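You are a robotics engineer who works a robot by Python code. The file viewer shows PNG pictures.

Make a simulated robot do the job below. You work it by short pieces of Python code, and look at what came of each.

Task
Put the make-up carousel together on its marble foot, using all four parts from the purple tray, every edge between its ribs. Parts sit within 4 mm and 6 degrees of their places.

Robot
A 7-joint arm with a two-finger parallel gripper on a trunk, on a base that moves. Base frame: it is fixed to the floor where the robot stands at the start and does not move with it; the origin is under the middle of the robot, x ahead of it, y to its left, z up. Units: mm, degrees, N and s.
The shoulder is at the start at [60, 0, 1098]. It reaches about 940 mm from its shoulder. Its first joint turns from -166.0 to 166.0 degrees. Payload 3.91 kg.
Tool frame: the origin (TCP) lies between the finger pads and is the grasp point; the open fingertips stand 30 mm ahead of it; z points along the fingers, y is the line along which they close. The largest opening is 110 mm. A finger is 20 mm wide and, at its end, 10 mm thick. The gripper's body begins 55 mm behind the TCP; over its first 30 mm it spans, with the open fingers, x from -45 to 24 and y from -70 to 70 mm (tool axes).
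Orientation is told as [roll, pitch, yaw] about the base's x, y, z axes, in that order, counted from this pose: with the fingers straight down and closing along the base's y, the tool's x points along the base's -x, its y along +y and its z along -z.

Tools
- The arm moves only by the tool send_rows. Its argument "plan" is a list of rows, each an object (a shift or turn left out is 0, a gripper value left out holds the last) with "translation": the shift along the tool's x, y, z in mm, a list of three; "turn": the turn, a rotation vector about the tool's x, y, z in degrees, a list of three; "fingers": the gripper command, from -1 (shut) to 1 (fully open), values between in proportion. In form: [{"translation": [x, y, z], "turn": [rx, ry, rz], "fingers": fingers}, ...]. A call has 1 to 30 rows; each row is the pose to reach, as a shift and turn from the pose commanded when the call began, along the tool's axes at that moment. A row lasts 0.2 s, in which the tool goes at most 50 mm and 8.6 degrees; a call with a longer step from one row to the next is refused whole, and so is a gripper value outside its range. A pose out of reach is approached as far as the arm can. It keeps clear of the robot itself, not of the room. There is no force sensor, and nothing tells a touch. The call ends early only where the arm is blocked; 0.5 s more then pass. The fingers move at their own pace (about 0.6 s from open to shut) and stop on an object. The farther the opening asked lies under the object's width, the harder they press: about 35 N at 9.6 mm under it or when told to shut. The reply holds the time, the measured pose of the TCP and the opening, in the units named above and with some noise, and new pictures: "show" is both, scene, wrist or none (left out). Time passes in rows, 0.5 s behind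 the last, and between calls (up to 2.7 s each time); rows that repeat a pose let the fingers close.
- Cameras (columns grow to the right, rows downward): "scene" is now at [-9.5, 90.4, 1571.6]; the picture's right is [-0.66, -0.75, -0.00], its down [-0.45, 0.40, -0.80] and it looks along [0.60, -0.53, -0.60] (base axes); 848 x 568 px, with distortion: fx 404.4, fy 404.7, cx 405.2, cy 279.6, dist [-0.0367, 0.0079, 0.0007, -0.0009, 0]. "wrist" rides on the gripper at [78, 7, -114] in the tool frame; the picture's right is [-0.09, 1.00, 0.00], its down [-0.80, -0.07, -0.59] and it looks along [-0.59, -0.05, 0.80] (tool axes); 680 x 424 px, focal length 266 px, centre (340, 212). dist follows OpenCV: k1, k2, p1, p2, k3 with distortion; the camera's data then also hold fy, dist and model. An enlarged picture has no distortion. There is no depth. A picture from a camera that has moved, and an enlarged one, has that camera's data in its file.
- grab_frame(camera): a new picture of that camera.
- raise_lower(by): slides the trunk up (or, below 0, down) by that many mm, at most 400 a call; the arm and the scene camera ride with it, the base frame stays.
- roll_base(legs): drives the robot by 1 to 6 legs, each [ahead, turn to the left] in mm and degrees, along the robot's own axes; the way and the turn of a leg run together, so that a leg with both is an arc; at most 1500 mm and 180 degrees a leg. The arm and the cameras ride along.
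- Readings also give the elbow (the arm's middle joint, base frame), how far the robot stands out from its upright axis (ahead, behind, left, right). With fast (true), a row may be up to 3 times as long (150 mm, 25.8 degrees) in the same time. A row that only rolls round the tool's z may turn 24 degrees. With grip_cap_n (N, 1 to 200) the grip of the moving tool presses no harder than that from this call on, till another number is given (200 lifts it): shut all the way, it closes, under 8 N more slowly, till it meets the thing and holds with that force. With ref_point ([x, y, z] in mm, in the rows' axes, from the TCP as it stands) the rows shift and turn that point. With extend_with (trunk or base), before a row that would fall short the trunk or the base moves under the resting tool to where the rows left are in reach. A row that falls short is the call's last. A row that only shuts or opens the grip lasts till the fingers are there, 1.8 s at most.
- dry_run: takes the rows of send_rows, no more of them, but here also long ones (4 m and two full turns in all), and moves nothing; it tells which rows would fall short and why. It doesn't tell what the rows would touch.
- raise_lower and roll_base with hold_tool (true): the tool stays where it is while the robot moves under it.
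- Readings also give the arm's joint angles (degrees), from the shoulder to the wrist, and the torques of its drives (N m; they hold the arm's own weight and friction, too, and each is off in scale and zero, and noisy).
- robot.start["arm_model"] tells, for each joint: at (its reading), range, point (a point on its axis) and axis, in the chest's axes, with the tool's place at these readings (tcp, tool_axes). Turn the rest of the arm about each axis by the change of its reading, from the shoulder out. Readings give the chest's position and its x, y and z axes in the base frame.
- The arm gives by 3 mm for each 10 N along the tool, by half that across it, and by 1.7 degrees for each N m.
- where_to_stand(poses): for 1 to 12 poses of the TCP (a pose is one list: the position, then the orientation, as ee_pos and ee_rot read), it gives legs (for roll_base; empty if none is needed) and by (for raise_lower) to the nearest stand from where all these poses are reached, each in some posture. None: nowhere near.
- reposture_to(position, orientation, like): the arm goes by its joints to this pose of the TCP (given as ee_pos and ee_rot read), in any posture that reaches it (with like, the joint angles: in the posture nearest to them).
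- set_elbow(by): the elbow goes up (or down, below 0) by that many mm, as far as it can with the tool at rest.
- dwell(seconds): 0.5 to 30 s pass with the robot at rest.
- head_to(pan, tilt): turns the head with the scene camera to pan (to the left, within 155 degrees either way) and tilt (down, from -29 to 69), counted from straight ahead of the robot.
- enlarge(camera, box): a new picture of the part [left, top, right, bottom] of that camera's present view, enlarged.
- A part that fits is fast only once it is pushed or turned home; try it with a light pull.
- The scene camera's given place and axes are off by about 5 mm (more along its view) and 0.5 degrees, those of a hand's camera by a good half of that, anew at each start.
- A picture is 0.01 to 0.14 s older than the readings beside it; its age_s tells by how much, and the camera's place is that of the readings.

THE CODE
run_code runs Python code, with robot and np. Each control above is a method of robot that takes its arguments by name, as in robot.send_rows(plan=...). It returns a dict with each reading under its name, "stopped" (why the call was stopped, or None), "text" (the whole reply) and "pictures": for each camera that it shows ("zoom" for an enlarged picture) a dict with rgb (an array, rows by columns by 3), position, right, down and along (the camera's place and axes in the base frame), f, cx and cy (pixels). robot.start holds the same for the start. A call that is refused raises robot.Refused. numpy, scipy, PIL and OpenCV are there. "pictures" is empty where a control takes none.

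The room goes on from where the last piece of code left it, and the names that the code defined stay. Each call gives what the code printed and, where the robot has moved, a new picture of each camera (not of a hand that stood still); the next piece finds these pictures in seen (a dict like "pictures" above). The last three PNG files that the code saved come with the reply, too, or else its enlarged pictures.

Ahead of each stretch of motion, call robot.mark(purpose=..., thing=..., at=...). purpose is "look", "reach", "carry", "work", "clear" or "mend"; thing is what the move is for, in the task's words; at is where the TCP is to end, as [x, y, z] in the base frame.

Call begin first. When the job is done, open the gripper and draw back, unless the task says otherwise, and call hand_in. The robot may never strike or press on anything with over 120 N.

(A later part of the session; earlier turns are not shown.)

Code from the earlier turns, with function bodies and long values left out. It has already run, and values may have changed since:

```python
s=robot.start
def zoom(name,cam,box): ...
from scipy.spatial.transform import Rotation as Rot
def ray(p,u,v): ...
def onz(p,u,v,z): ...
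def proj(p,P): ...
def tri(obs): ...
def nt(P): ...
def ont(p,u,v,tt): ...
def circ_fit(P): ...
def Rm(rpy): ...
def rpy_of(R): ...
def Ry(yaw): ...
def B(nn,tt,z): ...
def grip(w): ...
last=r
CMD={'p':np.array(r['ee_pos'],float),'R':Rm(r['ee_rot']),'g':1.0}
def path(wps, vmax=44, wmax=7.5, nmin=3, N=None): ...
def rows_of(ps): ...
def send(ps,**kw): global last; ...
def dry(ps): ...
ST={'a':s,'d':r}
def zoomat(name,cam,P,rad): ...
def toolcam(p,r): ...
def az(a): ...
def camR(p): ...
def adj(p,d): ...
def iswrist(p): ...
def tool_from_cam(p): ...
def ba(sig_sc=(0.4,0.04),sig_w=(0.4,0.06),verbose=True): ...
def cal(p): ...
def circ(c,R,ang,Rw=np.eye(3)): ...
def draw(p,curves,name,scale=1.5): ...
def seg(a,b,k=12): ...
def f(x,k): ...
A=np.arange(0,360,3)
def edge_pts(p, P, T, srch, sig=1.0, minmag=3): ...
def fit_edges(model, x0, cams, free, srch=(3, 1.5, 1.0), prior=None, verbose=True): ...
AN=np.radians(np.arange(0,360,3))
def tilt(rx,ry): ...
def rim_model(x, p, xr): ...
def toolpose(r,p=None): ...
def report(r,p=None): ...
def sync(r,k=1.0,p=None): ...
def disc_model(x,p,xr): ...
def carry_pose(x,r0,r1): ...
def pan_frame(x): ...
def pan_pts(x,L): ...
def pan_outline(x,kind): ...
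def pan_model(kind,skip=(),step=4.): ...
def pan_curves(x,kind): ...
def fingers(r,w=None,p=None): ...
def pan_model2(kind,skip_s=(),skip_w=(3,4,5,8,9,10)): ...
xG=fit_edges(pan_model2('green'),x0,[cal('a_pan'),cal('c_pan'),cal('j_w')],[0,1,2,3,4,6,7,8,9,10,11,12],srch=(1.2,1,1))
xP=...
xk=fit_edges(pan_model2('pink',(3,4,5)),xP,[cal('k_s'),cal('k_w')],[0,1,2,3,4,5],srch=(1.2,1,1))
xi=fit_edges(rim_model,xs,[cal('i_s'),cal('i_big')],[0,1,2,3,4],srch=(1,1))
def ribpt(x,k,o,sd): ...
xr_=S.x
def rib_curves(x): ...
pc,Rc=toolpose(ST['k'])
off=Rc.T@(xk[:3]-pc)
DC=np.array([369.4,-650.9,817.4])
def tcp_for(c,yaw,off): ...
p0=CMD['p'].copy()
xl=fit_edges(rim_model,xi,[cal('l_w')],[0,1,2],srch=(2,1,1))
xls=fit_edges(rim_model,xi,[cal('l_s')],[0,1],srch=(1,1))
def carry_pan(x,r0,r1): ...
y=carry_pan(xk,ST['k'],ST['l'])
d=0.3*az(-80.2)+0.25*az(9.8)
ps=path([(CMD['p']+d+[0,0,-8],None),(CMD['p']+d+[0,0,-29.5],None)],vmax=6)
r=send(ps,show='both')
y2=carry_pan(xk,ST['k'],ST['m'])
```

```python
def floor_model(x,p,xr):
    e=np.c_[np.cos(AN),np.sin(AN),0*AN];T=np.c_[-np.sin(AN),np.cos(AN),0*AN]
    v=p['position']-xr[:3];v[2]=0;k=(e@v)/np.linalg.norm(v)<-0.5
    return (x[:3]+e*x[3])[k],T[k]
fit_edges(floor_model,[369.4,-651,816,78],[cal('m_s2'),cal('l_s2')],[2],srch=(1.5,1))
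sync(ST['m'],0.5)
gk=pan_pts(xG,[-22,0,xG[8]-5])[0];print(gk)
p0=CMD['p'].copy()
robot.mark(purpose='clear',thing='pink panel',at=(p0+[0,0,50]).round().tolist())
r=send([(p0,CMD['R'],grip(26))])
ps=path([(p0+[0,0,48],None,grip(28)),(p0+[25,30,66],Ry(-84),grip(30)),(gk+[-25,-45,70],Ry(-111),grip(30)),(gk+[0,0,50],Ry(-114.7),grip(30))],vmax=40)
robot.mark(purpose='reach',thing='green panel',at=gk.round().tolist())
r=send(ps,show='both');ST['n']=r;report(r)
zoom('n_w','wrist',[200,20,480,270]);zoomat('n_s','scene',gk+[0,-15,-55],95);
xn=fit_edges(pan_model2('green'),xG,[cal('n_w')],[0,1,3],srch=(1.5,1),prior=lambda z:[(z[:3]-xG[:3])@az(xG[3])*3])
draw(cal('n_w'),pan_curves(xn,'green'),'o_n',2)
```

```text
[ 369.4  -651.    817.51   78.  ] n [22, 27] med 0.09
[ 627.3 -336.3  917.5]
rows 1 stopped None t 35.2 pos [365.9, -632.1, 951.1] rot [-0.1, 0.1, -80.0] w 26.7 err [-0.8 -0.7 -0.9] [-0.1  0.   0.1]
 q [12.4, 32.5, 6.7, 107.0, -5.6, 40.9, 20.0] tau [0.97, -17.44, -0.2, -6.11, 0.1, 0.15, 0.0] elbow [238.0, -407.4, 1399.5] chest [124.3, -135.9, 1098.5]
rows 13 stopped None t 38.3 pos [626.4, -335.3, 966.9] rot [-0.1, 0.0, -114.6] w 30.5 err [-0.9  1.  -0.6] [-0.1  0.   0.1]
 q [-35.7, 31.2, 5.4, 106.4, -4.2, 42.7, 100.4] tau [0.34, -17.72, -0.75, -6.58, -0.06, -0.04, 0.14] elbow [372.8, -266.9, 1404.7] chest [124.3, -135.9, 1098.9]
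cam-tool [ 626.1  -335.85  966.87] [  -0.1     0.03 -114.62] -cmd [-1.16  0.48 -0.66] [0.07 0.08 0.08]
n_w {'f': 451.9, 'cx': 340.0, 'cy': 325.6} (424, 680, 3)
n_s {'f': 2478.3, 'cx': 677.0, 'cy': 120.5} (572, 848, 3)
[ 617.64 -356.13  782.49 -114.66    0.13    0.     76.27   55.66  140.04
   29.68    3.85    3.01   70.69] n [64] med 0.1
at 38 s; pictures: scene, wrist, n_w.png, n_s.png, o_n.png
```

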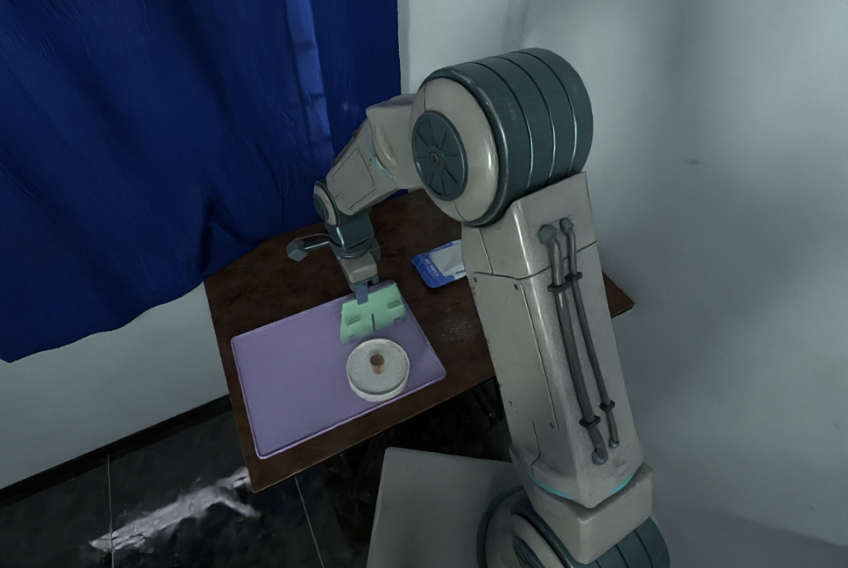

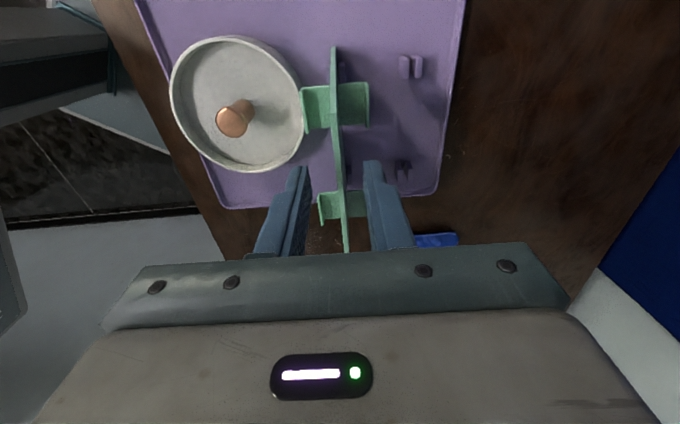

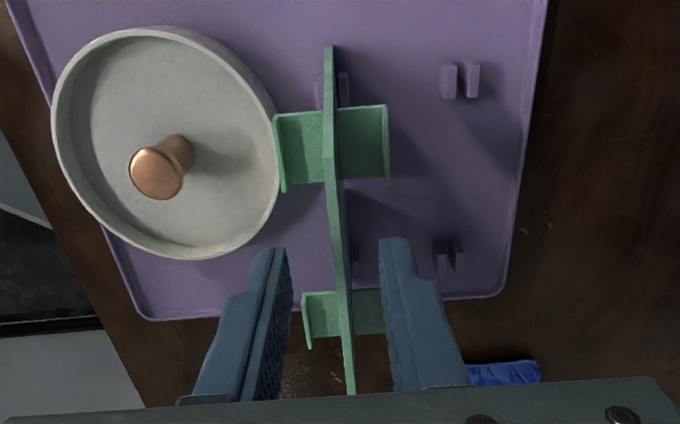

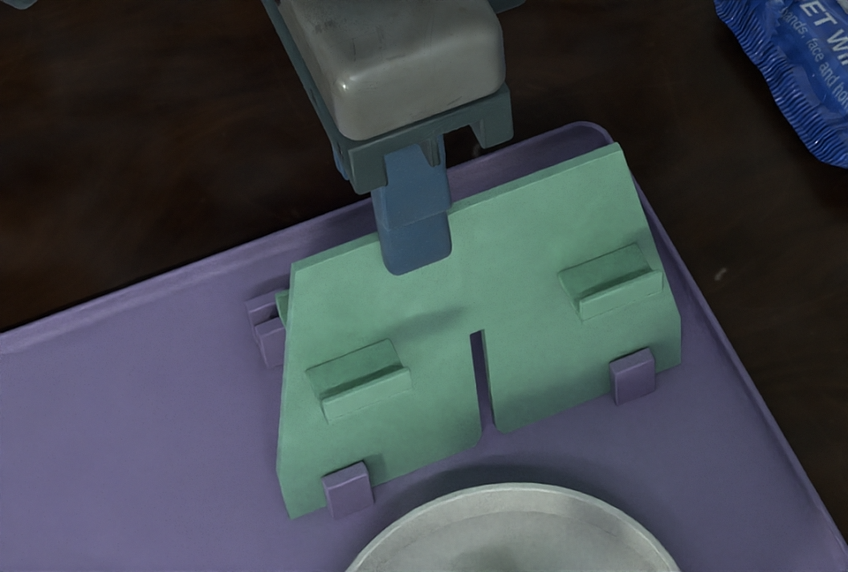

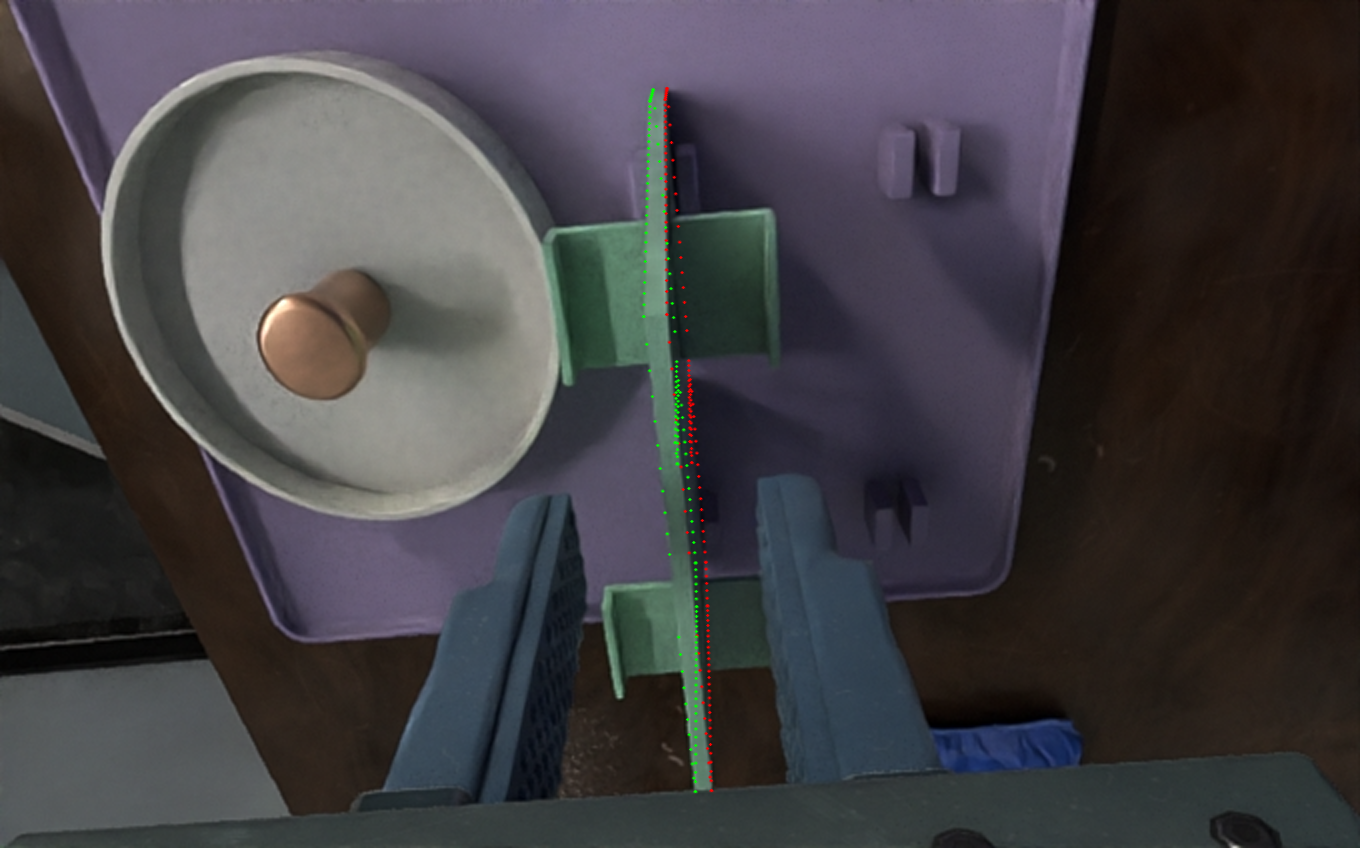

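```python
sync(ST['n'],1.0)
gk=pan_pts(xn,[-22,0,xG[8]-5])[0]
ps=path([(gk,Ry(-114.7),grip(20))],vmax=20)
ps+=[(gk,Ry(-114.7),grip(20)),(gk,Ry(-114.7),-1.0)]
r=send(ps,show='both');ST['o']=r;report(r)
zoom('o_w','wrist',[200,0,480,260]);zoomat('o_s','scene',gk+[0,-15,-55],95);
xo=fit_edges(pan_model2('green'),xG,[cal('o_s'),cal('o_w')],[0,1,2,3,4,5],srch=(1.2,1,1))
draw(cal('o_w'),pan_curves(xo,'green'),'o_o',2)
pc,Rc=toolpose(ST['o']);offG=Rc.T@(xo[:3]-pc);print(offG)
```

```text
rows 6 stopped None t 40.0 pos [626.1, -338.6, 917.6] rot [0.0, -0.1, -114.7] w 3.4 err [-0.4 -2.6  0.1] [ 0.  -0.1 -0. ]
 q [-36.5, 36.3, 4.4, 107.3, -4.8, 36.6, 101.0] tau [1.53, -18.43, -0.2, -5.38, 0.14, -0.01, 0.01] elbow [396.1, -278.4, 1380.8] chest [124.4, -135.8, 1098.9]
cam-tool [ 628.09 -336.41  918.19] [  -0.08   -0.13 -114.54] -cmd [ 1.55 -0.4   0.65] [-0.08  0.13  0.16]
o_w {'f': 434.5, 'cx': 340.0, 'cy': 345.7} (424, 680, 3)
o_s {'f': 2478.3, 'cx': 677.0, 'cy': 120.5} (572, 848, 3)
[ 618.11 -356.6   782.14 -114.82   -0.      0.05   76.27   55.66  140.04
   29.68    3.85    3.01   70.69] n [137, 46] med 0.14
[-22.2  -0.5 136.1]
at 40 s; pictures: scene, wrist, o_w.png, o_s.png, o_o.png
```

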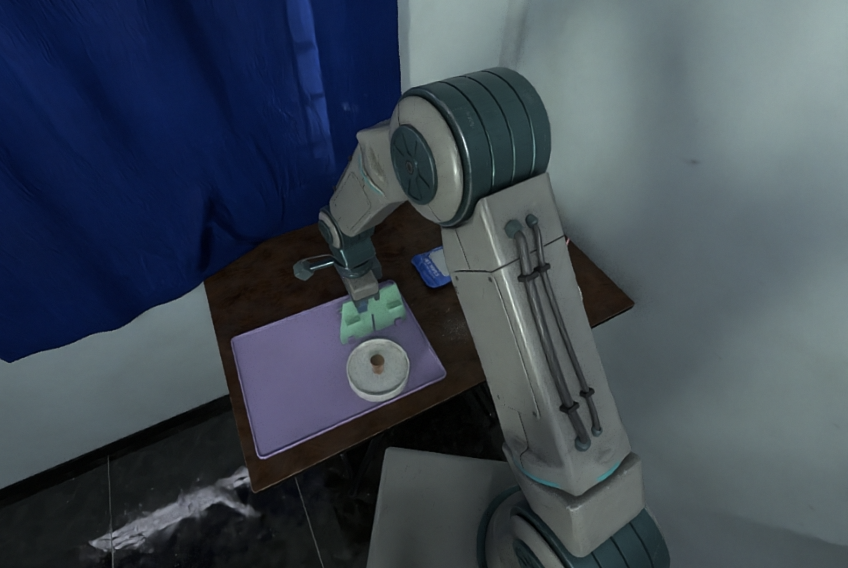

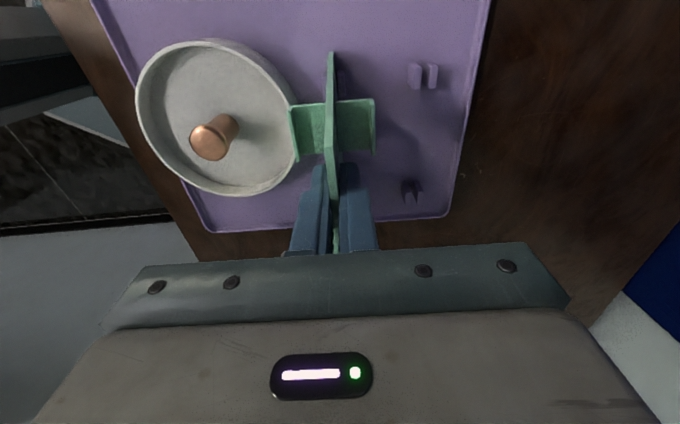

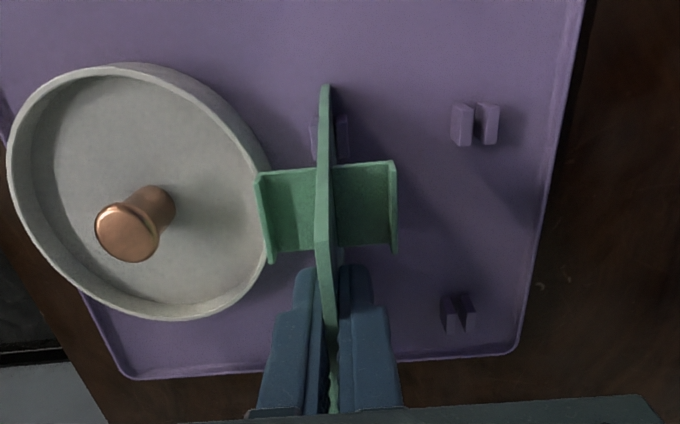

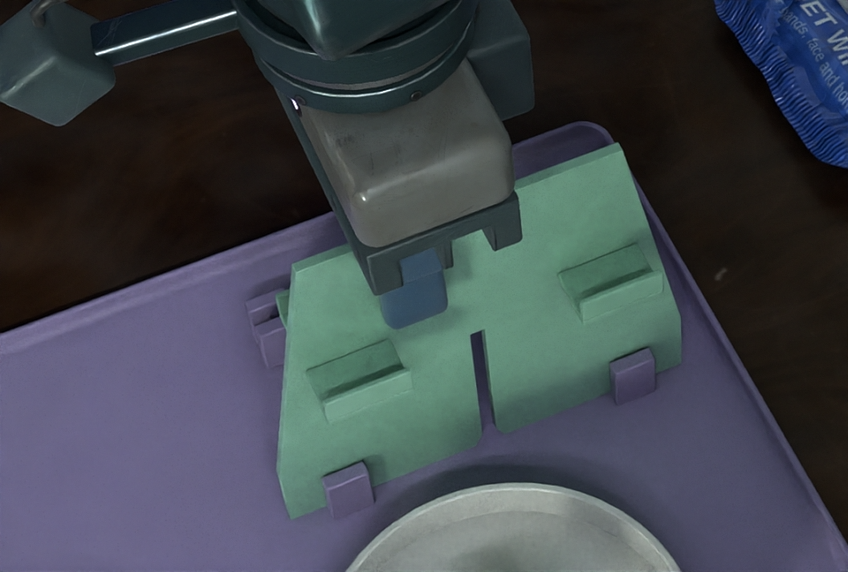

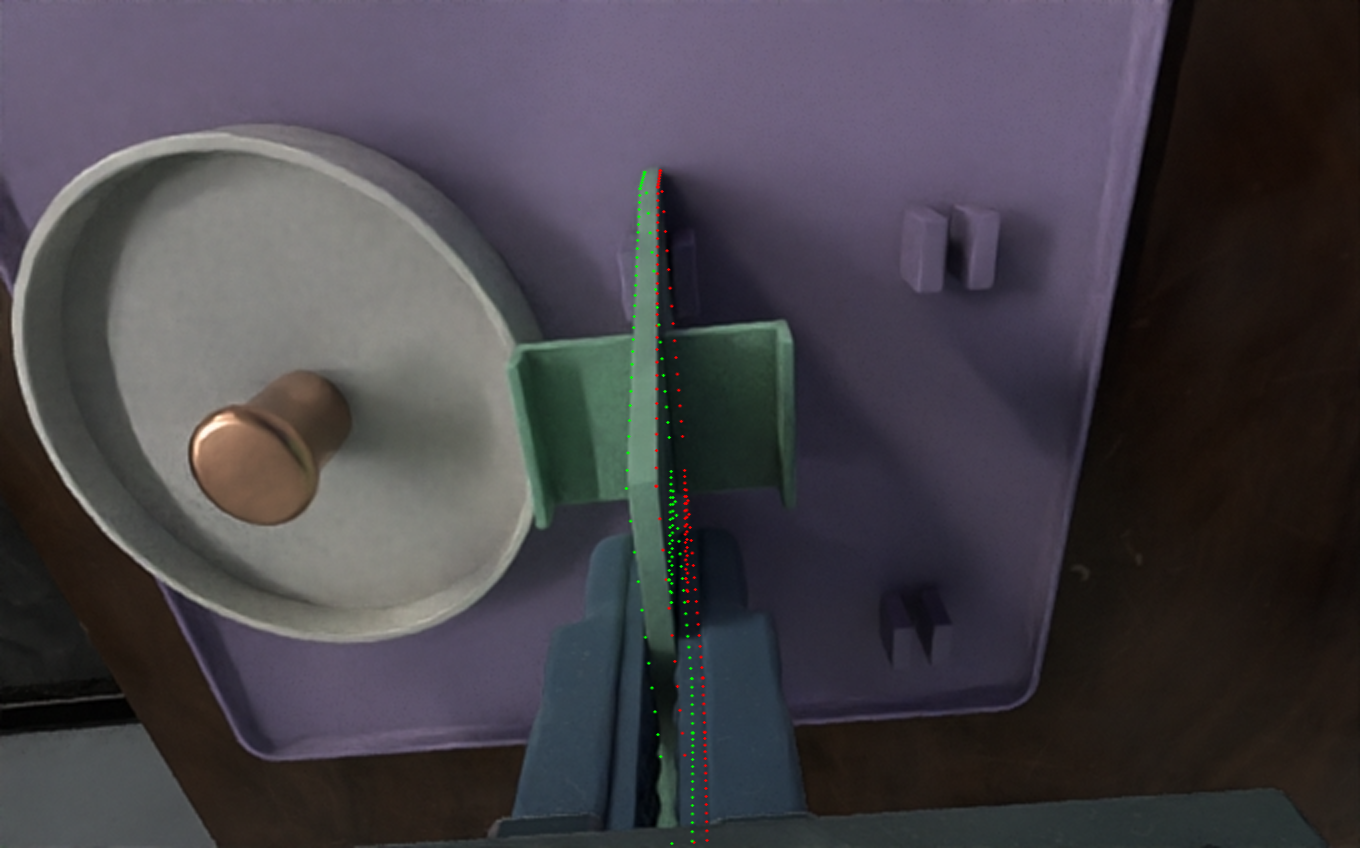

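```python
sync(ST['o'],0.5)
p0=CMD['p'].copy();YG=-170.2
ps=path([(p0+[0,0,45],None),(tcp_for(B(690,150,915),-124,offG),Ry(-124)),(tcp_for(B(650,290,982),-148,offG),Ry(-148)),(tcp_for(DC+[8,10,168],-169,offG),Ry(-169)),(tcp_for(DC+[0,0,150],YG,offG),Ry(YG))],vmax=38)
robot.mark(purpose='carry',thing='green panel crosswise into the pink panel and the ribs',at=tcp_for(DC,YG,offG).round().tolist())
r=send(ps,show='both');ST['p']=r;report(r)
zoom('p_w','wrist',[220,10,460,200]);zoomat('p_s','scene',DC+[0,0,130],150);zoomat('p_s2','scene',DC+[0,0,145],55);
```

```text
rows 16 stopped None t 43.8 pos [388.7, -648.4, 1104.4] rot [0.2, 0.3, -170.5] w 3.4 err [-2.7 -0.8  0.9] [ 0.2  0.3 -0.3]
 q [-4.6, 24.0, -13.8, 93.1, 6.4, 63.5, 101.9] tau [0.43, -17.65, -1.8, -7.74, -0.04, 0.0, 0.07] elbow [260.8, -344.2, 1431.3] chest [124.2, -135.9, 1098.9]
cam-tool [ 390.32 -648.23 1103.84] [   0.23    0.39 -170.3 ] -cmd [-1.05 -0.61  0.34] [-0.16 -0.42 -0.1 ]
p_w {'f': 594.6, 'cx': 340.0, 'cy': 450.8} (424, 680, 3)
p_s {'f': 1483.4, 'cx': -149.8, 'cy': 371.0} (572, 848, 3)
p_s2 {'f': 3998.4, 'cx': -1129.0, 'cy': 566.7} (572, 848, 3)
at 44 s; pictures: scene, wrist, p_w.png, p_s.png, p_s2.png
```

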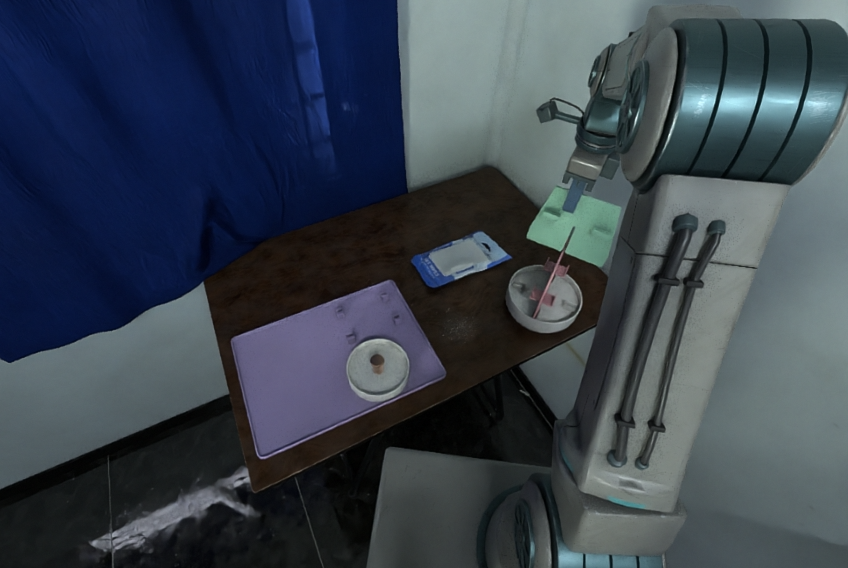

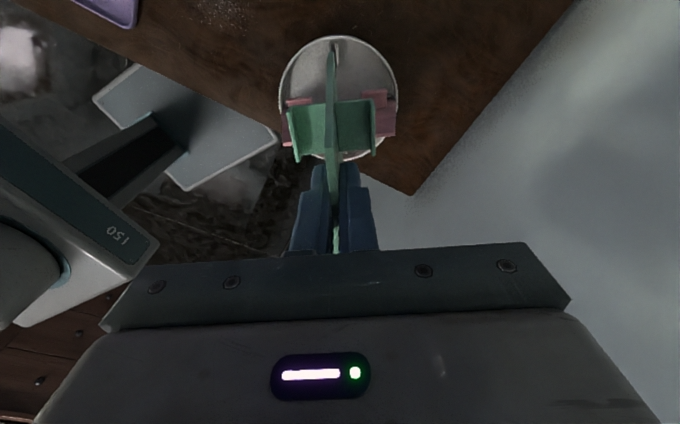

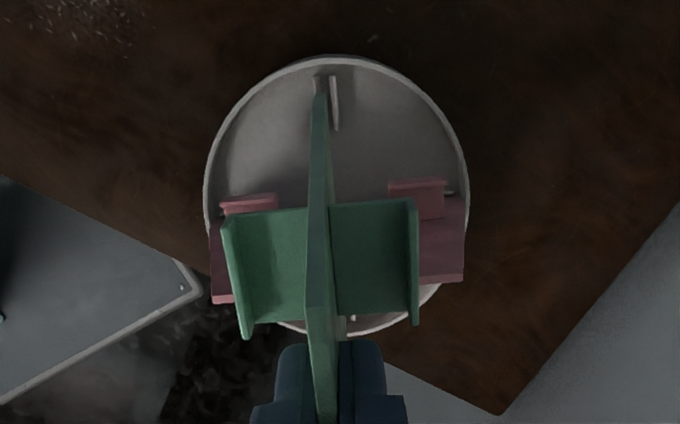

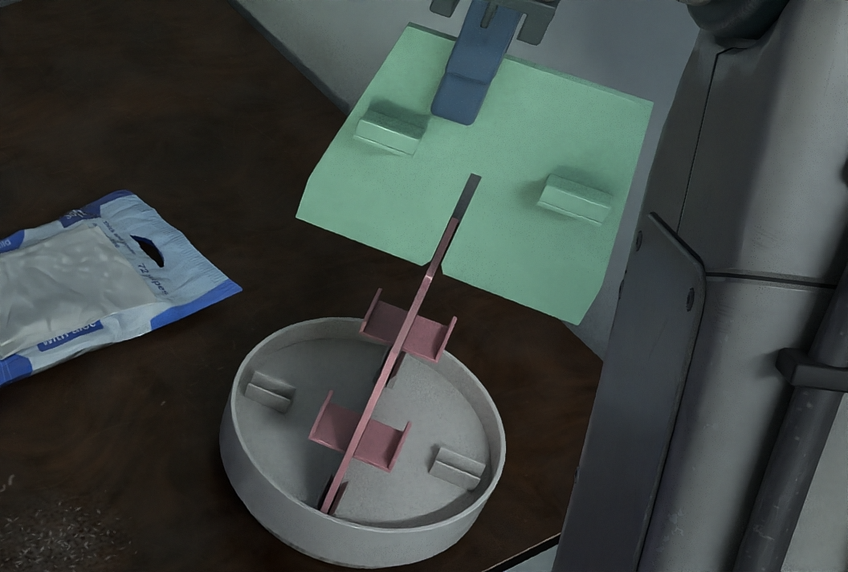

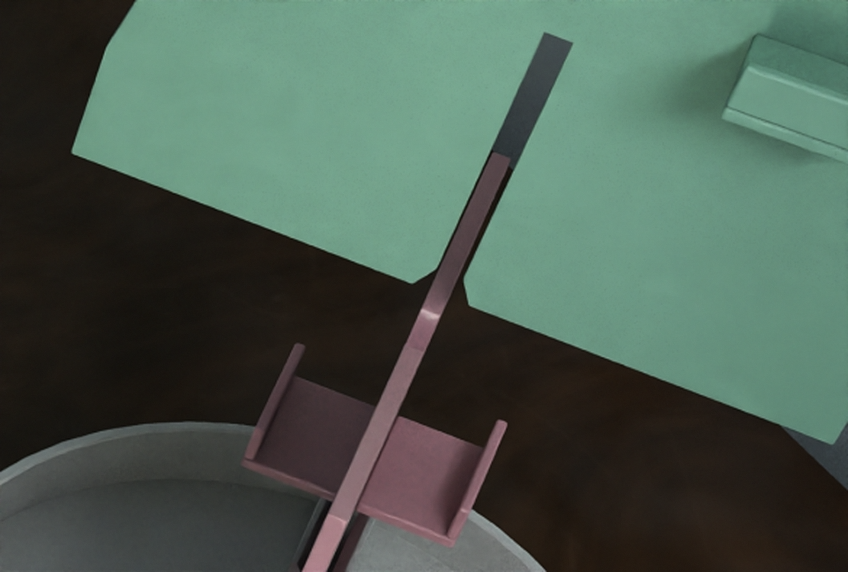

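```python
y=carry_pan(xo,ST['o'],ST['p']);print(y[:6])
yg=fit_edges(pan_model2('green'),y,[cal('p_s'),cal('p_s2'),cal('p_w')],[0,1,2,3,4,5],srch=(1.2,1,1))
xd=fit_edges(rim_model,xi,[cal('p_w')],[0,1],srch=(2,1,1));xds=fit_edges(rim_model,xi,[cal('p_s')],[0,1],srch=(1,1))
yp=xP.copy();yp[:6]=[369.4,-651,816.8,-80.2,0,0]
with np.printoptions(precision=2):
    # pink top corners in wrist, slot chamfer and corner in scene
    Q=[onz(cal('p_w'),*q,956.8) for q in((213,300),(463,278))];print(Q)
    for nm,q,z in(('p_s2',(338,518),956.8),('p_s2',(502,155),956.8),('p_s2',(431,311),956.8),('p_s2',(412,283),yg[2]),('p_s2',(469,305),yg[2]),('p_s2',(72,153),yg[2]),('p_s2',(832,444),yg[2])):
        P=onz(cal(nm),*q,z);print(q,((P-DC)@az(-80.2)).round(2),((P-DC)@az(9.8)).round(2))
    print('green',(yg[:3]-DC)@az(-80.2),(yg[:3]-DC)@az(9.8),'dish in wrist',(xd[:3]-DC)@az(-80.2),(xd[:3]-DC)@az(9.8),'carry',(y[:3]-DC)@az(-80.2),(y[:3]-DC)@az(9.8))
zoom('p_w2','wrist',[270,80,410,170])
draw(cal('p_w2'),pan_curves(yp,'pink')+pan_curves(yg,'green'),'o_pw',2);draw(cal('p_s2'),pan_curves(yp,'pink')+pan_curves(yg,'green'),'o_ps')
```

```text
[ 369.4 -651.9  967.6 -170.6    0.3    0.6]
[ 370.03 -652.42  968.18 -170.26    0.36    0.58   76.27   55.66  140.04
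   29.68    3.85    3.01   70.69] n [152, 73, 32] med 0.12
[ 369.39 -650.82  835.43    0.13   -0.01   80.74   78.04] n [95] med 0.23
[ 369.62 -650.79  835.43    0.13   -0.01   80.74   78.04] n [108] med 0.09
[array([ 359.84, -595.87,  956.8 ]), array([ 378.85, -706.32,  956.8 ])]
(338, 518) -55.44 0.1
(502, 155) 56.39 0.69
(431, 311) 6.21 0.51
(412, 283) -0.15 5.85
(469, 305) -0.32 -5.59
(72, 153) 0.55 76.32
(832, 444) -1.08 -75.94
green 1.6010793990319776 0.36641713771894857 dish in wrist -0.07895280303633788 0.0013155559794369896 carry 0.9299086934580142 -0.20648558111585066
p_w2 {'f': 1255.2, 'cx': 340.0, 'cy': 621.9} (424, 680, 3)
at 44 s; pictures: p_w2.png, o_pw.png, o_ps.png
```

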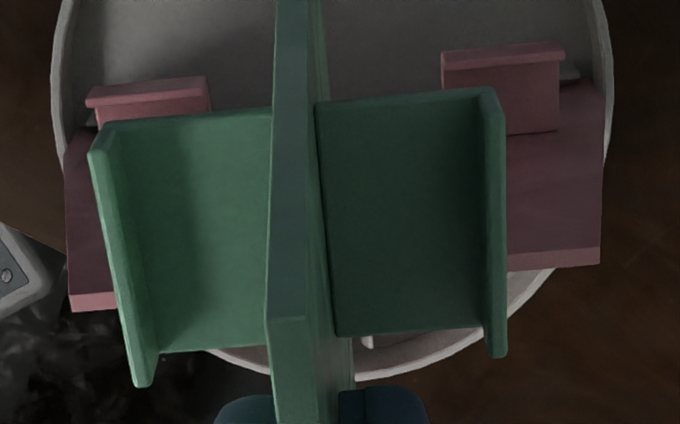

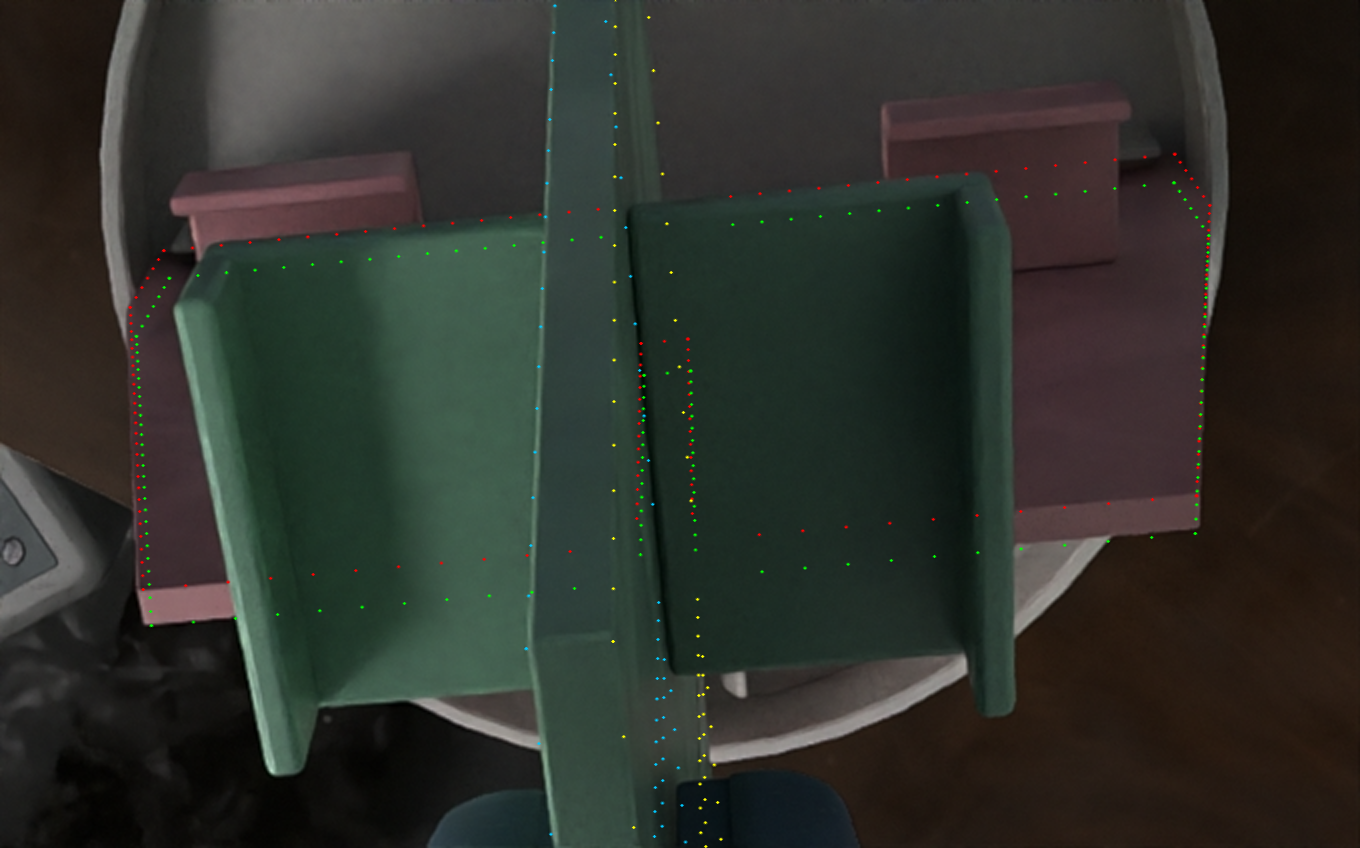

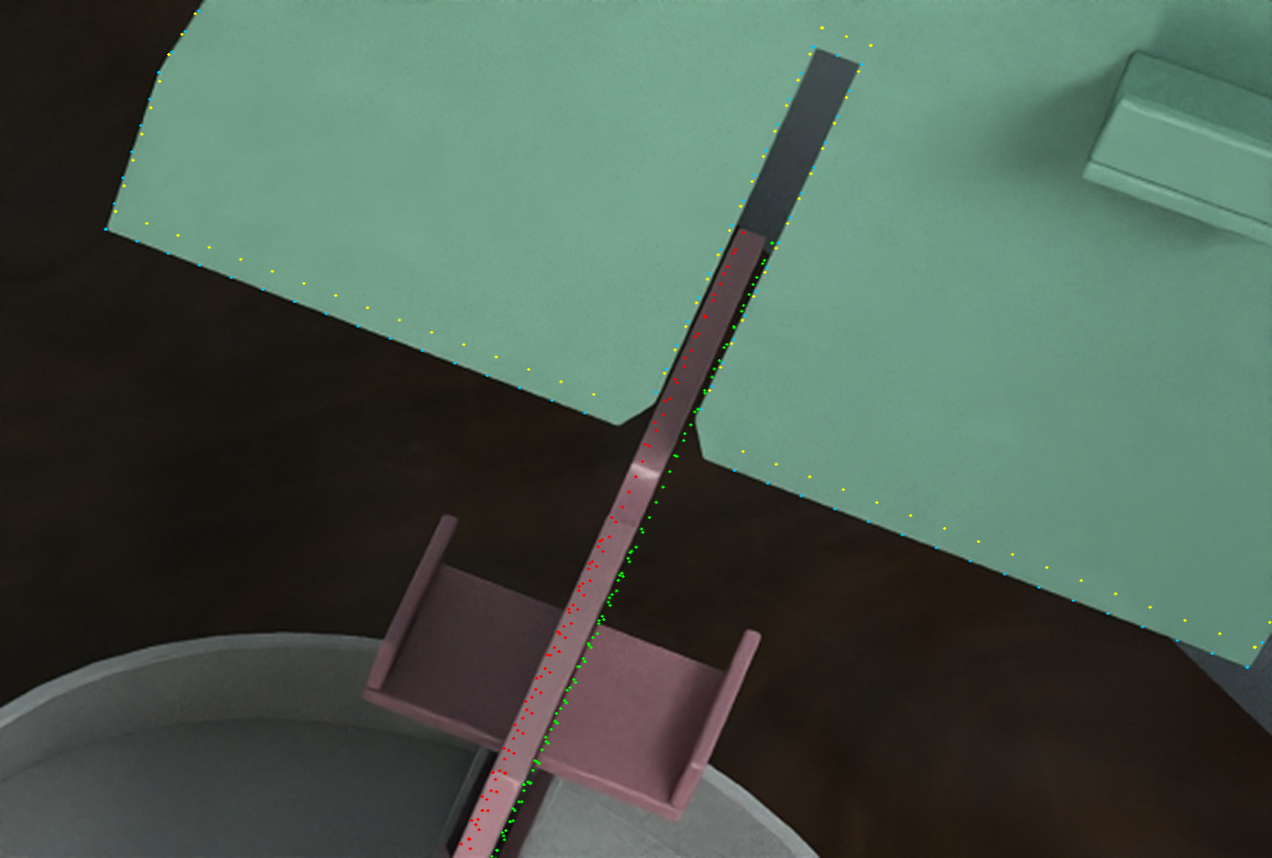

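```python
def corrected(cur_c,cur_R,des_c,des_R,k=0.8):
    D=Rot.from_rotvec(k*Rot.from_matrix(des_R@cur_R.T).as_rotvec()).as_matrix()
    return des_c+D@(CMD['p']-cur_c),D@CMD['R']
cur=(yg[:3]*2+y[:3])/3
des=DC+0.3*az(-80.2)+0.3*az(9.8)
Rdes=pan_frame([0,0,0,-170.2,0,0])
p2,R2=corrected(cur,pan_frame(yg),np.r_[des[:2],894],Rdes)
ps=path([(np.r_[p2[:2],CMD['p'][2]-10],R2),(p2,R2)],vmax=16)
r=send(ps,show='both');ST['q']=r;report(r)
zoom('q_w','wrist',[220,10,460,220]);zoomat('q_s','scene',DC+[0,0,100],115);zoomat('q_s2','scene',DC+[0,0,110],55);
y=carry_pan(yg,ST['p'],ST['q']);print(y[:6])
yq=fit_edges(pan_model2('green'),y,[cal('q_s'),cal('q_s2'),cal('q_w')],[0,1,2,3,4,5],srch=(1.2,1,1))
xd=fit_edges(rim_model,xi,[cal('q_w')],[0,1],srch=(2,1,1));xds=fit_edges(rim_model,xi,[cal('q_s')],[0,1],srch=(1,1))
with np.printoptions(precision=2):print('green',(yq[:3]-DC)@az(-80.2),(yq[:3]-DC)@az(9.8),'dish in wrist',(xd[:3]-DC)@az(-80.2),(xd[:3]-DC)@az(9.8),'carry',(y[:3]-DC)@az(-80.2),(y[:3]-DC)@az(9.8))
```

```text
rows 7 stopped None t 45.5 pos [391.5, -647.9, 1030.5] rot [-0.1, -0.5, -170.4] w 3.4 err [-1.  -0.9  1.2] [ 0.2 -0.  -0.2]
 q [-4.7, 29.1, -13.3, 98.1, 7.4, 54.0, 101.4] tau [0.9, -17.72, -2.05, -6.92, 0.11, -0.05, 0.08] elbow [279.9, -366.1, 1412.0] chest [124.3, -136.0, 1098.9]
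cam-tool [ 392.44 -648.03 1029.55] [  -0.09   -0.47 -170.27] -cmd [-0.06 -1.02  0.22] [-0.2  -0.03 -0.12]
q_w {'f': 537.9, 'cx': 340.0, 'cy': 407.8} (424, 680, 3)
q_s {'f': 1990.0, 'cx': -319.5, 'cy': 351.8} (572, 848, 3)
q_s2 {'f': 4103.6, 'cx': -1117.7, 'cy': 456.7} (572, 848, 3)
[ 370.  -651.8  894.2 -170.2    0.    -0.3]
[ 370.03 -651.41  894.21 -170.48   -0.07   -0.43   76.27   55.66  140.04
   29.68    3.85    3.01   70.69] n [116, 94, 41] med 0.11
[ 369.23 -651.52  835.43    0.13   -0.01   80.74   78.04] n [75] med 0.19
[ 369.52 -650.73  835.43    0.13   -0.01   80.74   78.04] n [88] med 0.1
green 0.6104615943249609 0.5358961701901304 dish in wrist 0.5869227621432958 -0.27096890104131227 carry 1.0146813571842985 0.4486593517186205
at 46 s; pictures: scene, wrist, q_w.png, q_s.png, q_s2.png
```

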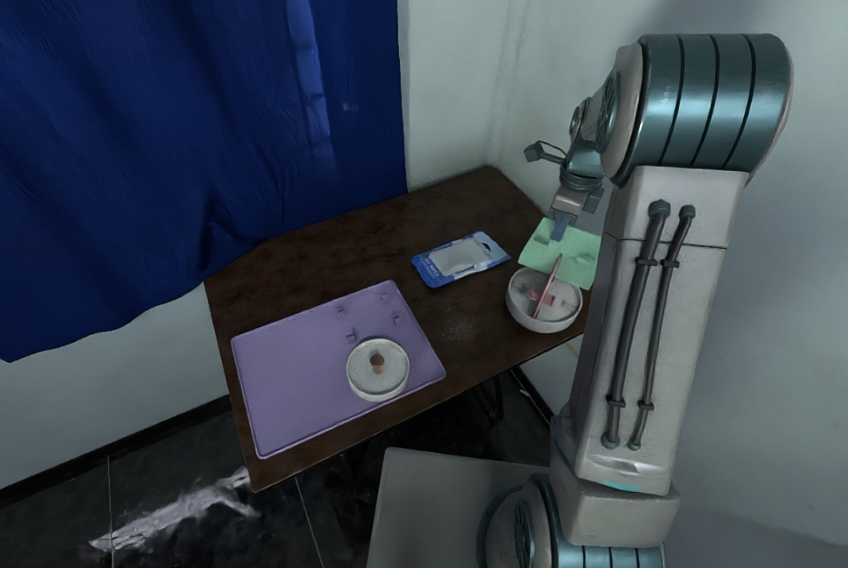

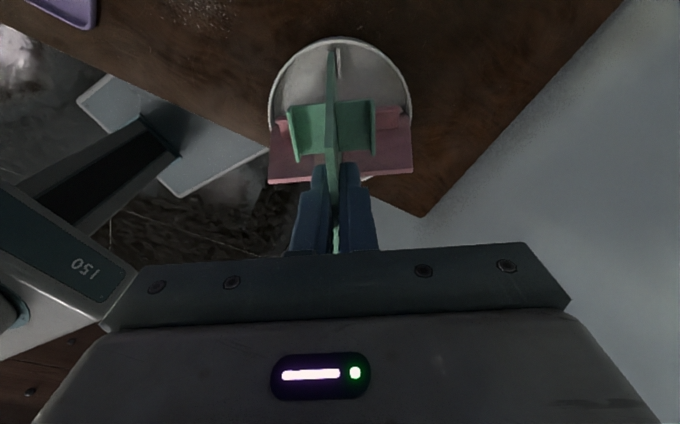

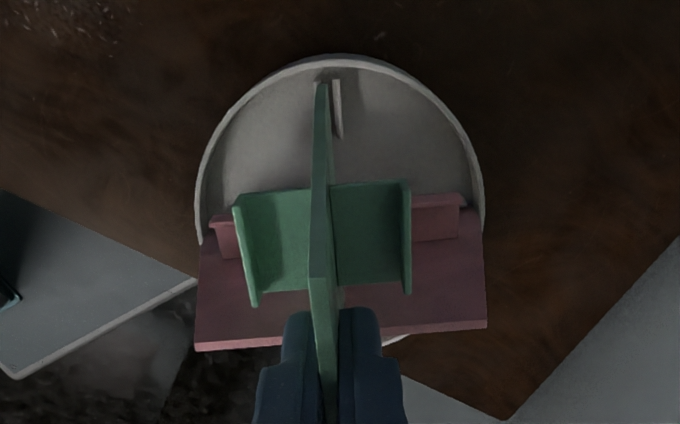

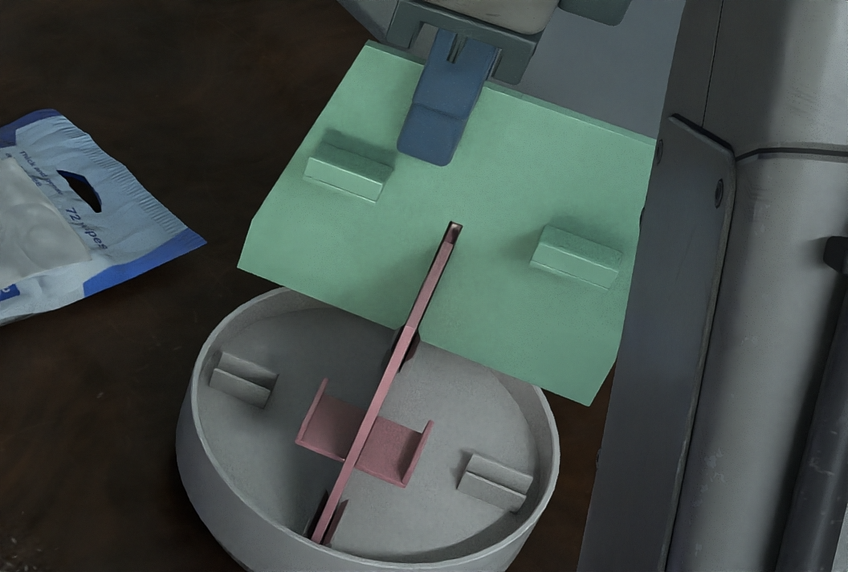

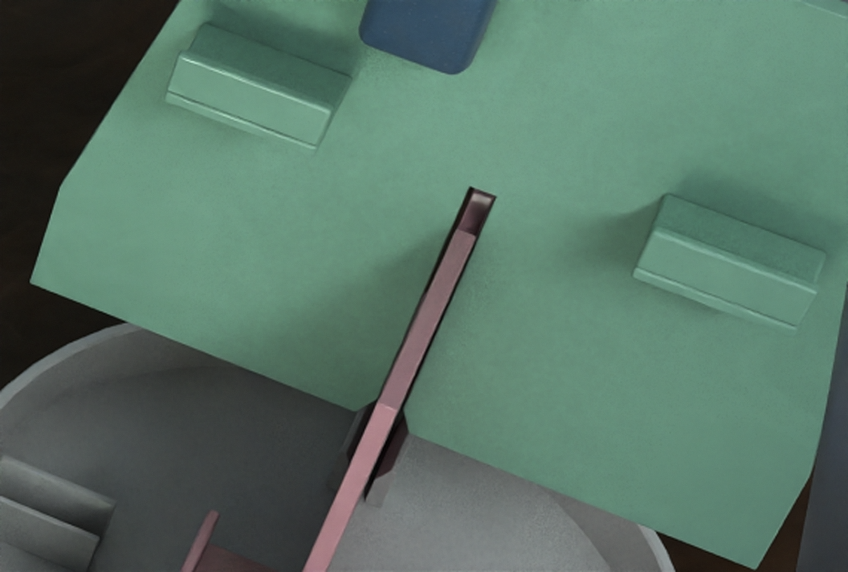

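```python
cur=yq[:3]-0.3*az(-80.2)
des=DC+0.2*az(-80.2)+0.2*az(9.8)
p2,R2=corrected(cur,pan_frame(yq),np.r_[des[:2],816.3],Rdes,k=0.7)
ps=path([(np.r_[p2[:2],CMD['p'][2]-4],R2),(p2,R2)],vmax=8)
r=send(ps,show='both');ST['r']=r;report(r)
zoom('r_w','wrist',[200,10,480,250]);zoomat('r_s','scene',DC+[0,0,55],105);
y=carry_pan(yq,ST['q'],ST['r']);print(y[:6])
yr=fit_edges(pan_model2('green'),y,[cal('r_s'),cal('r_w')],[0,1,2,3,4,5],srch=(1.2,1,1))
xds=fit_edges(rim_model,xi,[cal('r_s')],[0,1,2],srch=(1,1))
```

```text
rows 12 stopped None t 48.1 pos [390.5, -648.4, 953.2] rot [-0.3, -0.1, -170.1] w 3.4 err [-0.9 -1.5  1.7] [-0.1  0.1 -0.1]
 q [-3.4, 35.8, -12.0, 101.3, 9.9, 44.3, 99.0] tau [0.82, -18.09, -2.51, -6.0, -0.07, 0.01, 0.1] elbow [295.8, -392.7, 1384.0] chest [124.3, -135.9, 1098.9]
cam-tool [ 390.64 -648.5   952.29] [  -0.33   -0.18 -170.03] -cmd [-0.78 -1.61  0.75] [ 0.08  0.03 -0.07]
r_w {'f': 470.7, 'cx': 340.0, 'cy': 356.9} (424, 680, 3)
r_s {'f': 2293.1, 'cx': -396.6, 'cy': 286.7} (572, 848, 3)
[ 368.8 -651.3  816.8 -170.2   -0.3   -0.1]
[ 369.39 -651.35  817.03 -170.29   -0.26    0.04   76.27   55.66  140.04
   29.68    3.85    3.01   70.69] n [90, 37] med 0.14
[ 369.6  -650.91  835.26    0.13   -0.01   80.74   78.04] n [65] med 0.07
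at 48 s; pictures: scene, wrist, r_w.png, r_s.png
```

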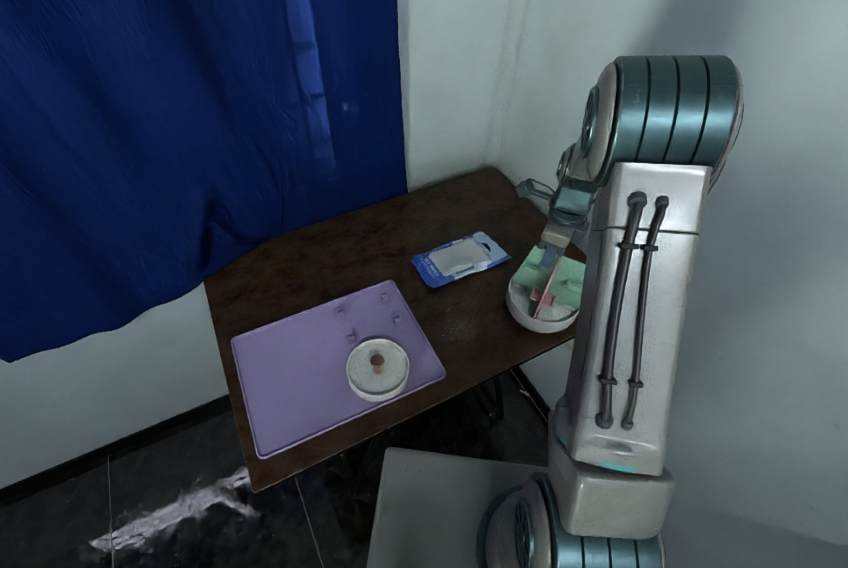

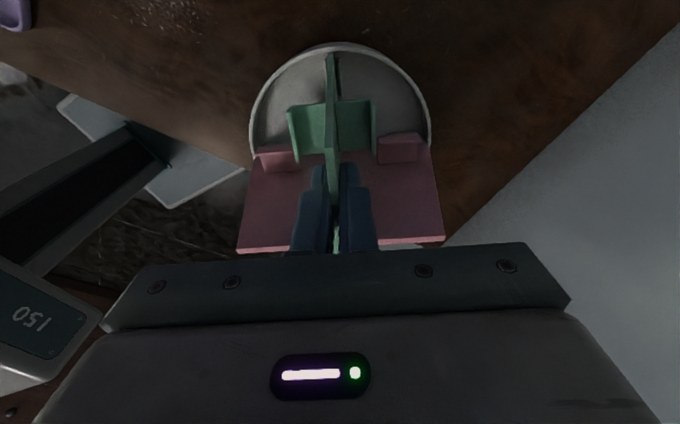

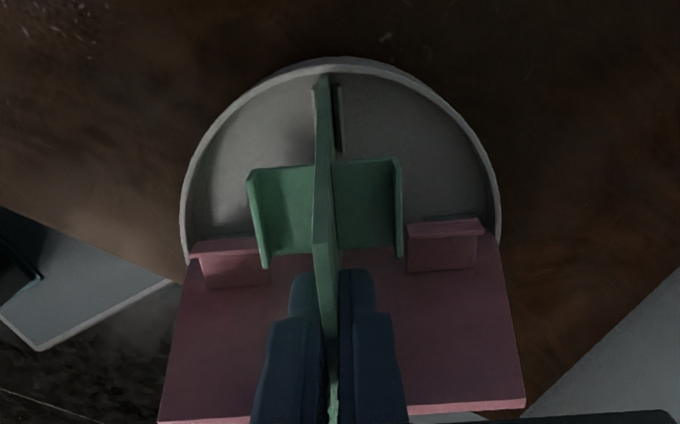

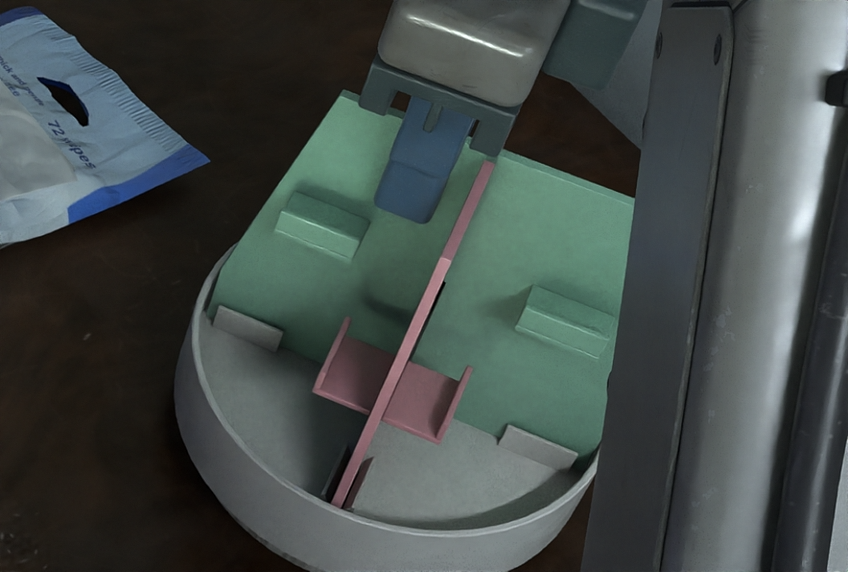

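```python
xt=fit_edges(rim_model,[543.7,-289.4,811,0,0,62.8,60.2],[cal(k) for k in('c_top','n_w','o_w','a_top')],[0,1,2,5,6],srch=(1.5,1,1))
draw(cal('e_top'),[circ(xt[:3],xt[5],A),circ(xt[:3]-[0,0,15],xt[6],A),circ([*xt[:2],782.5],xt[5],A),circ([*xt[:2],836.5],13,A[::2]),circ([*xt[:2],831],13,A[::2]),circ(xt[:3]-[0,0,15],10,A[::3])],'o_t',2)
AM=s['arm_model'];AXS=np.array(AM['axis']);PTS=np.array(AM['point']);Q0=np.array(AM['at']);RNG=np.array(AM['range'])
CH_p=np.array(last['chest position']);CH_R=np.array(last['chest axes']).T
def fk(q):
    R=np.eye(3);p=np.zeros(3);J=[]
    for i in range(7):
        J.append(R@PTS[i]+p);Ri=Rot.from_rotvec(AXS[i]/np.linalg.norm(AXS[i])*np.radians(q[i]-Q0[i])).as_matrix()
        p=p+R@(PTS[i]-Ri@PTS[i]);R=R@Ri
    return CH_p+CH_R@(R@np.array(AM['tcp'])+p),CH_R@R@np.array(AM['tool_axes']).T,np.array(J)@CH_R.T+CH_p
P_,R_,J_=fk(last['joint angles']);print(P_,rpy_of(R_),J_[3],last['elbow'])
CAM=cal('r_s')['position']
def segdist(a,b,c,d):
    u=np.linspace(0,1,25)[:,None];P=a+u*(b-a);v=np.clip((P-c)@(d-c)/((d-c)@(d-c)),0,1)[:,None]
    return np.linalg.norm(P-(c+v*(d-c)),axis=1).min()
from scipy.optimize import minimize
Ppick=np.array([543.7,-289.4,835]);Pplace=np.array([369.4,-651,1030])
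def metrics(q):
    P,R,J=fk(q);U=P+R[:,2]*50;v=CAM-U;dist=np.linalg.norm(v)
    return P,R,J,np.degrees(np.arccos(v@R[:,2]/dist)),np.degrees(np.arccos(-R[2,2])),dist,min(segdist(CAM,U,J[1],J[3]),segdist(CAM,U,J[3],J[5])),segdist(U,U+1,J[1],J[3])
def cost(q,lim):
    P,R,J,va,tl,dist,cl,cs=metrics(q)
    c=np.hypot(np.linalg.norm(P-Ppick)/42,tl/7.5)+np.hypot(np.linalg.norm(P-Pplace)/42,tl/7.5)
    return c+.2*max(0,va-lim)**2+.01*max(0,125-cl)**2+.01*max(0,190-cs)**2+.1*max(0,abs(q[5])-105)**2+.002*q[2]**2+.01*max(0,1060-P[2])**2+.1*max(0,q[3]-135)**2
for lim in(62,70):
  for q0 in([-20,20,0,90,60,90,0],[-20,20,0,90,-60,90,0],[-40,30,0,110,0,100,0]):
    S=minimize(cost,q0,args=(lim,),method='Powell');P,R,J,*m=metrics(S.x);print(lim,round(S.fun,1),S.x,P,R[:,2]*100,np.array(m))
```

```text
[ 543.4  -288.74  812.4     0.      0.     63.26   60.68] n [120, 61, 105, 120] med 0.13
[ 389.5 -648.2  954.4] [  -0.3   -0.2 -170.2] [ 297.7 -395.8 1385.5] [295.8, -392.7, 1384.0]
62 27.1 [ 27.1  44.6  20.4 104.3  29.  106.4 288.8] [ 372.  -461.6 1059.1] [ 18.   97.9 -10. ] [ 63.   84.3 632.9 168.5 275.4]
62 37.7 [ -35.6   62.7  -46.   113.   -25.1  106.3 -150.4] [ 228.1 -473.6 1059.2] [-81.4  48.8  31.4] [ 62.8 108.3 631.4 122.6 233.6]
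62 39.6 [   48.3    42.    -22.7   126.8   -30.    101.1 -1586.9] [ -54.9 -301.2 1061.7] [ 7.7 99.  11.6] [ 62.4  96.6 613.6 121.  205.9]
70 23.8 [   19.4    42.9    13.9    96.3    25.9   106.2 -1851.8] [ 390.1 -492.6 1059.3] [ 10.8  95.  -29.3] [ 71.   73.  662.3 154.  296.7]
70 40.4 [169.8  38.8  -2.3 135.2 -35.6 103.   59.3] [ 130.6   23.2 1059.4] [ 95.7 -24.6  15.4] [ 70.4  98.9 497.7 155.1 188.8]
70 23.8 [  19.3   42.8   13.7   96.5   26.1  106.2 1381.5] [ 389.7 -491.7 1059.3] [ 10.9  95.  -29.1] [ 71.   73.1 661.6 153.6 296.2]
at 48 s; pictures: o_t.png
```

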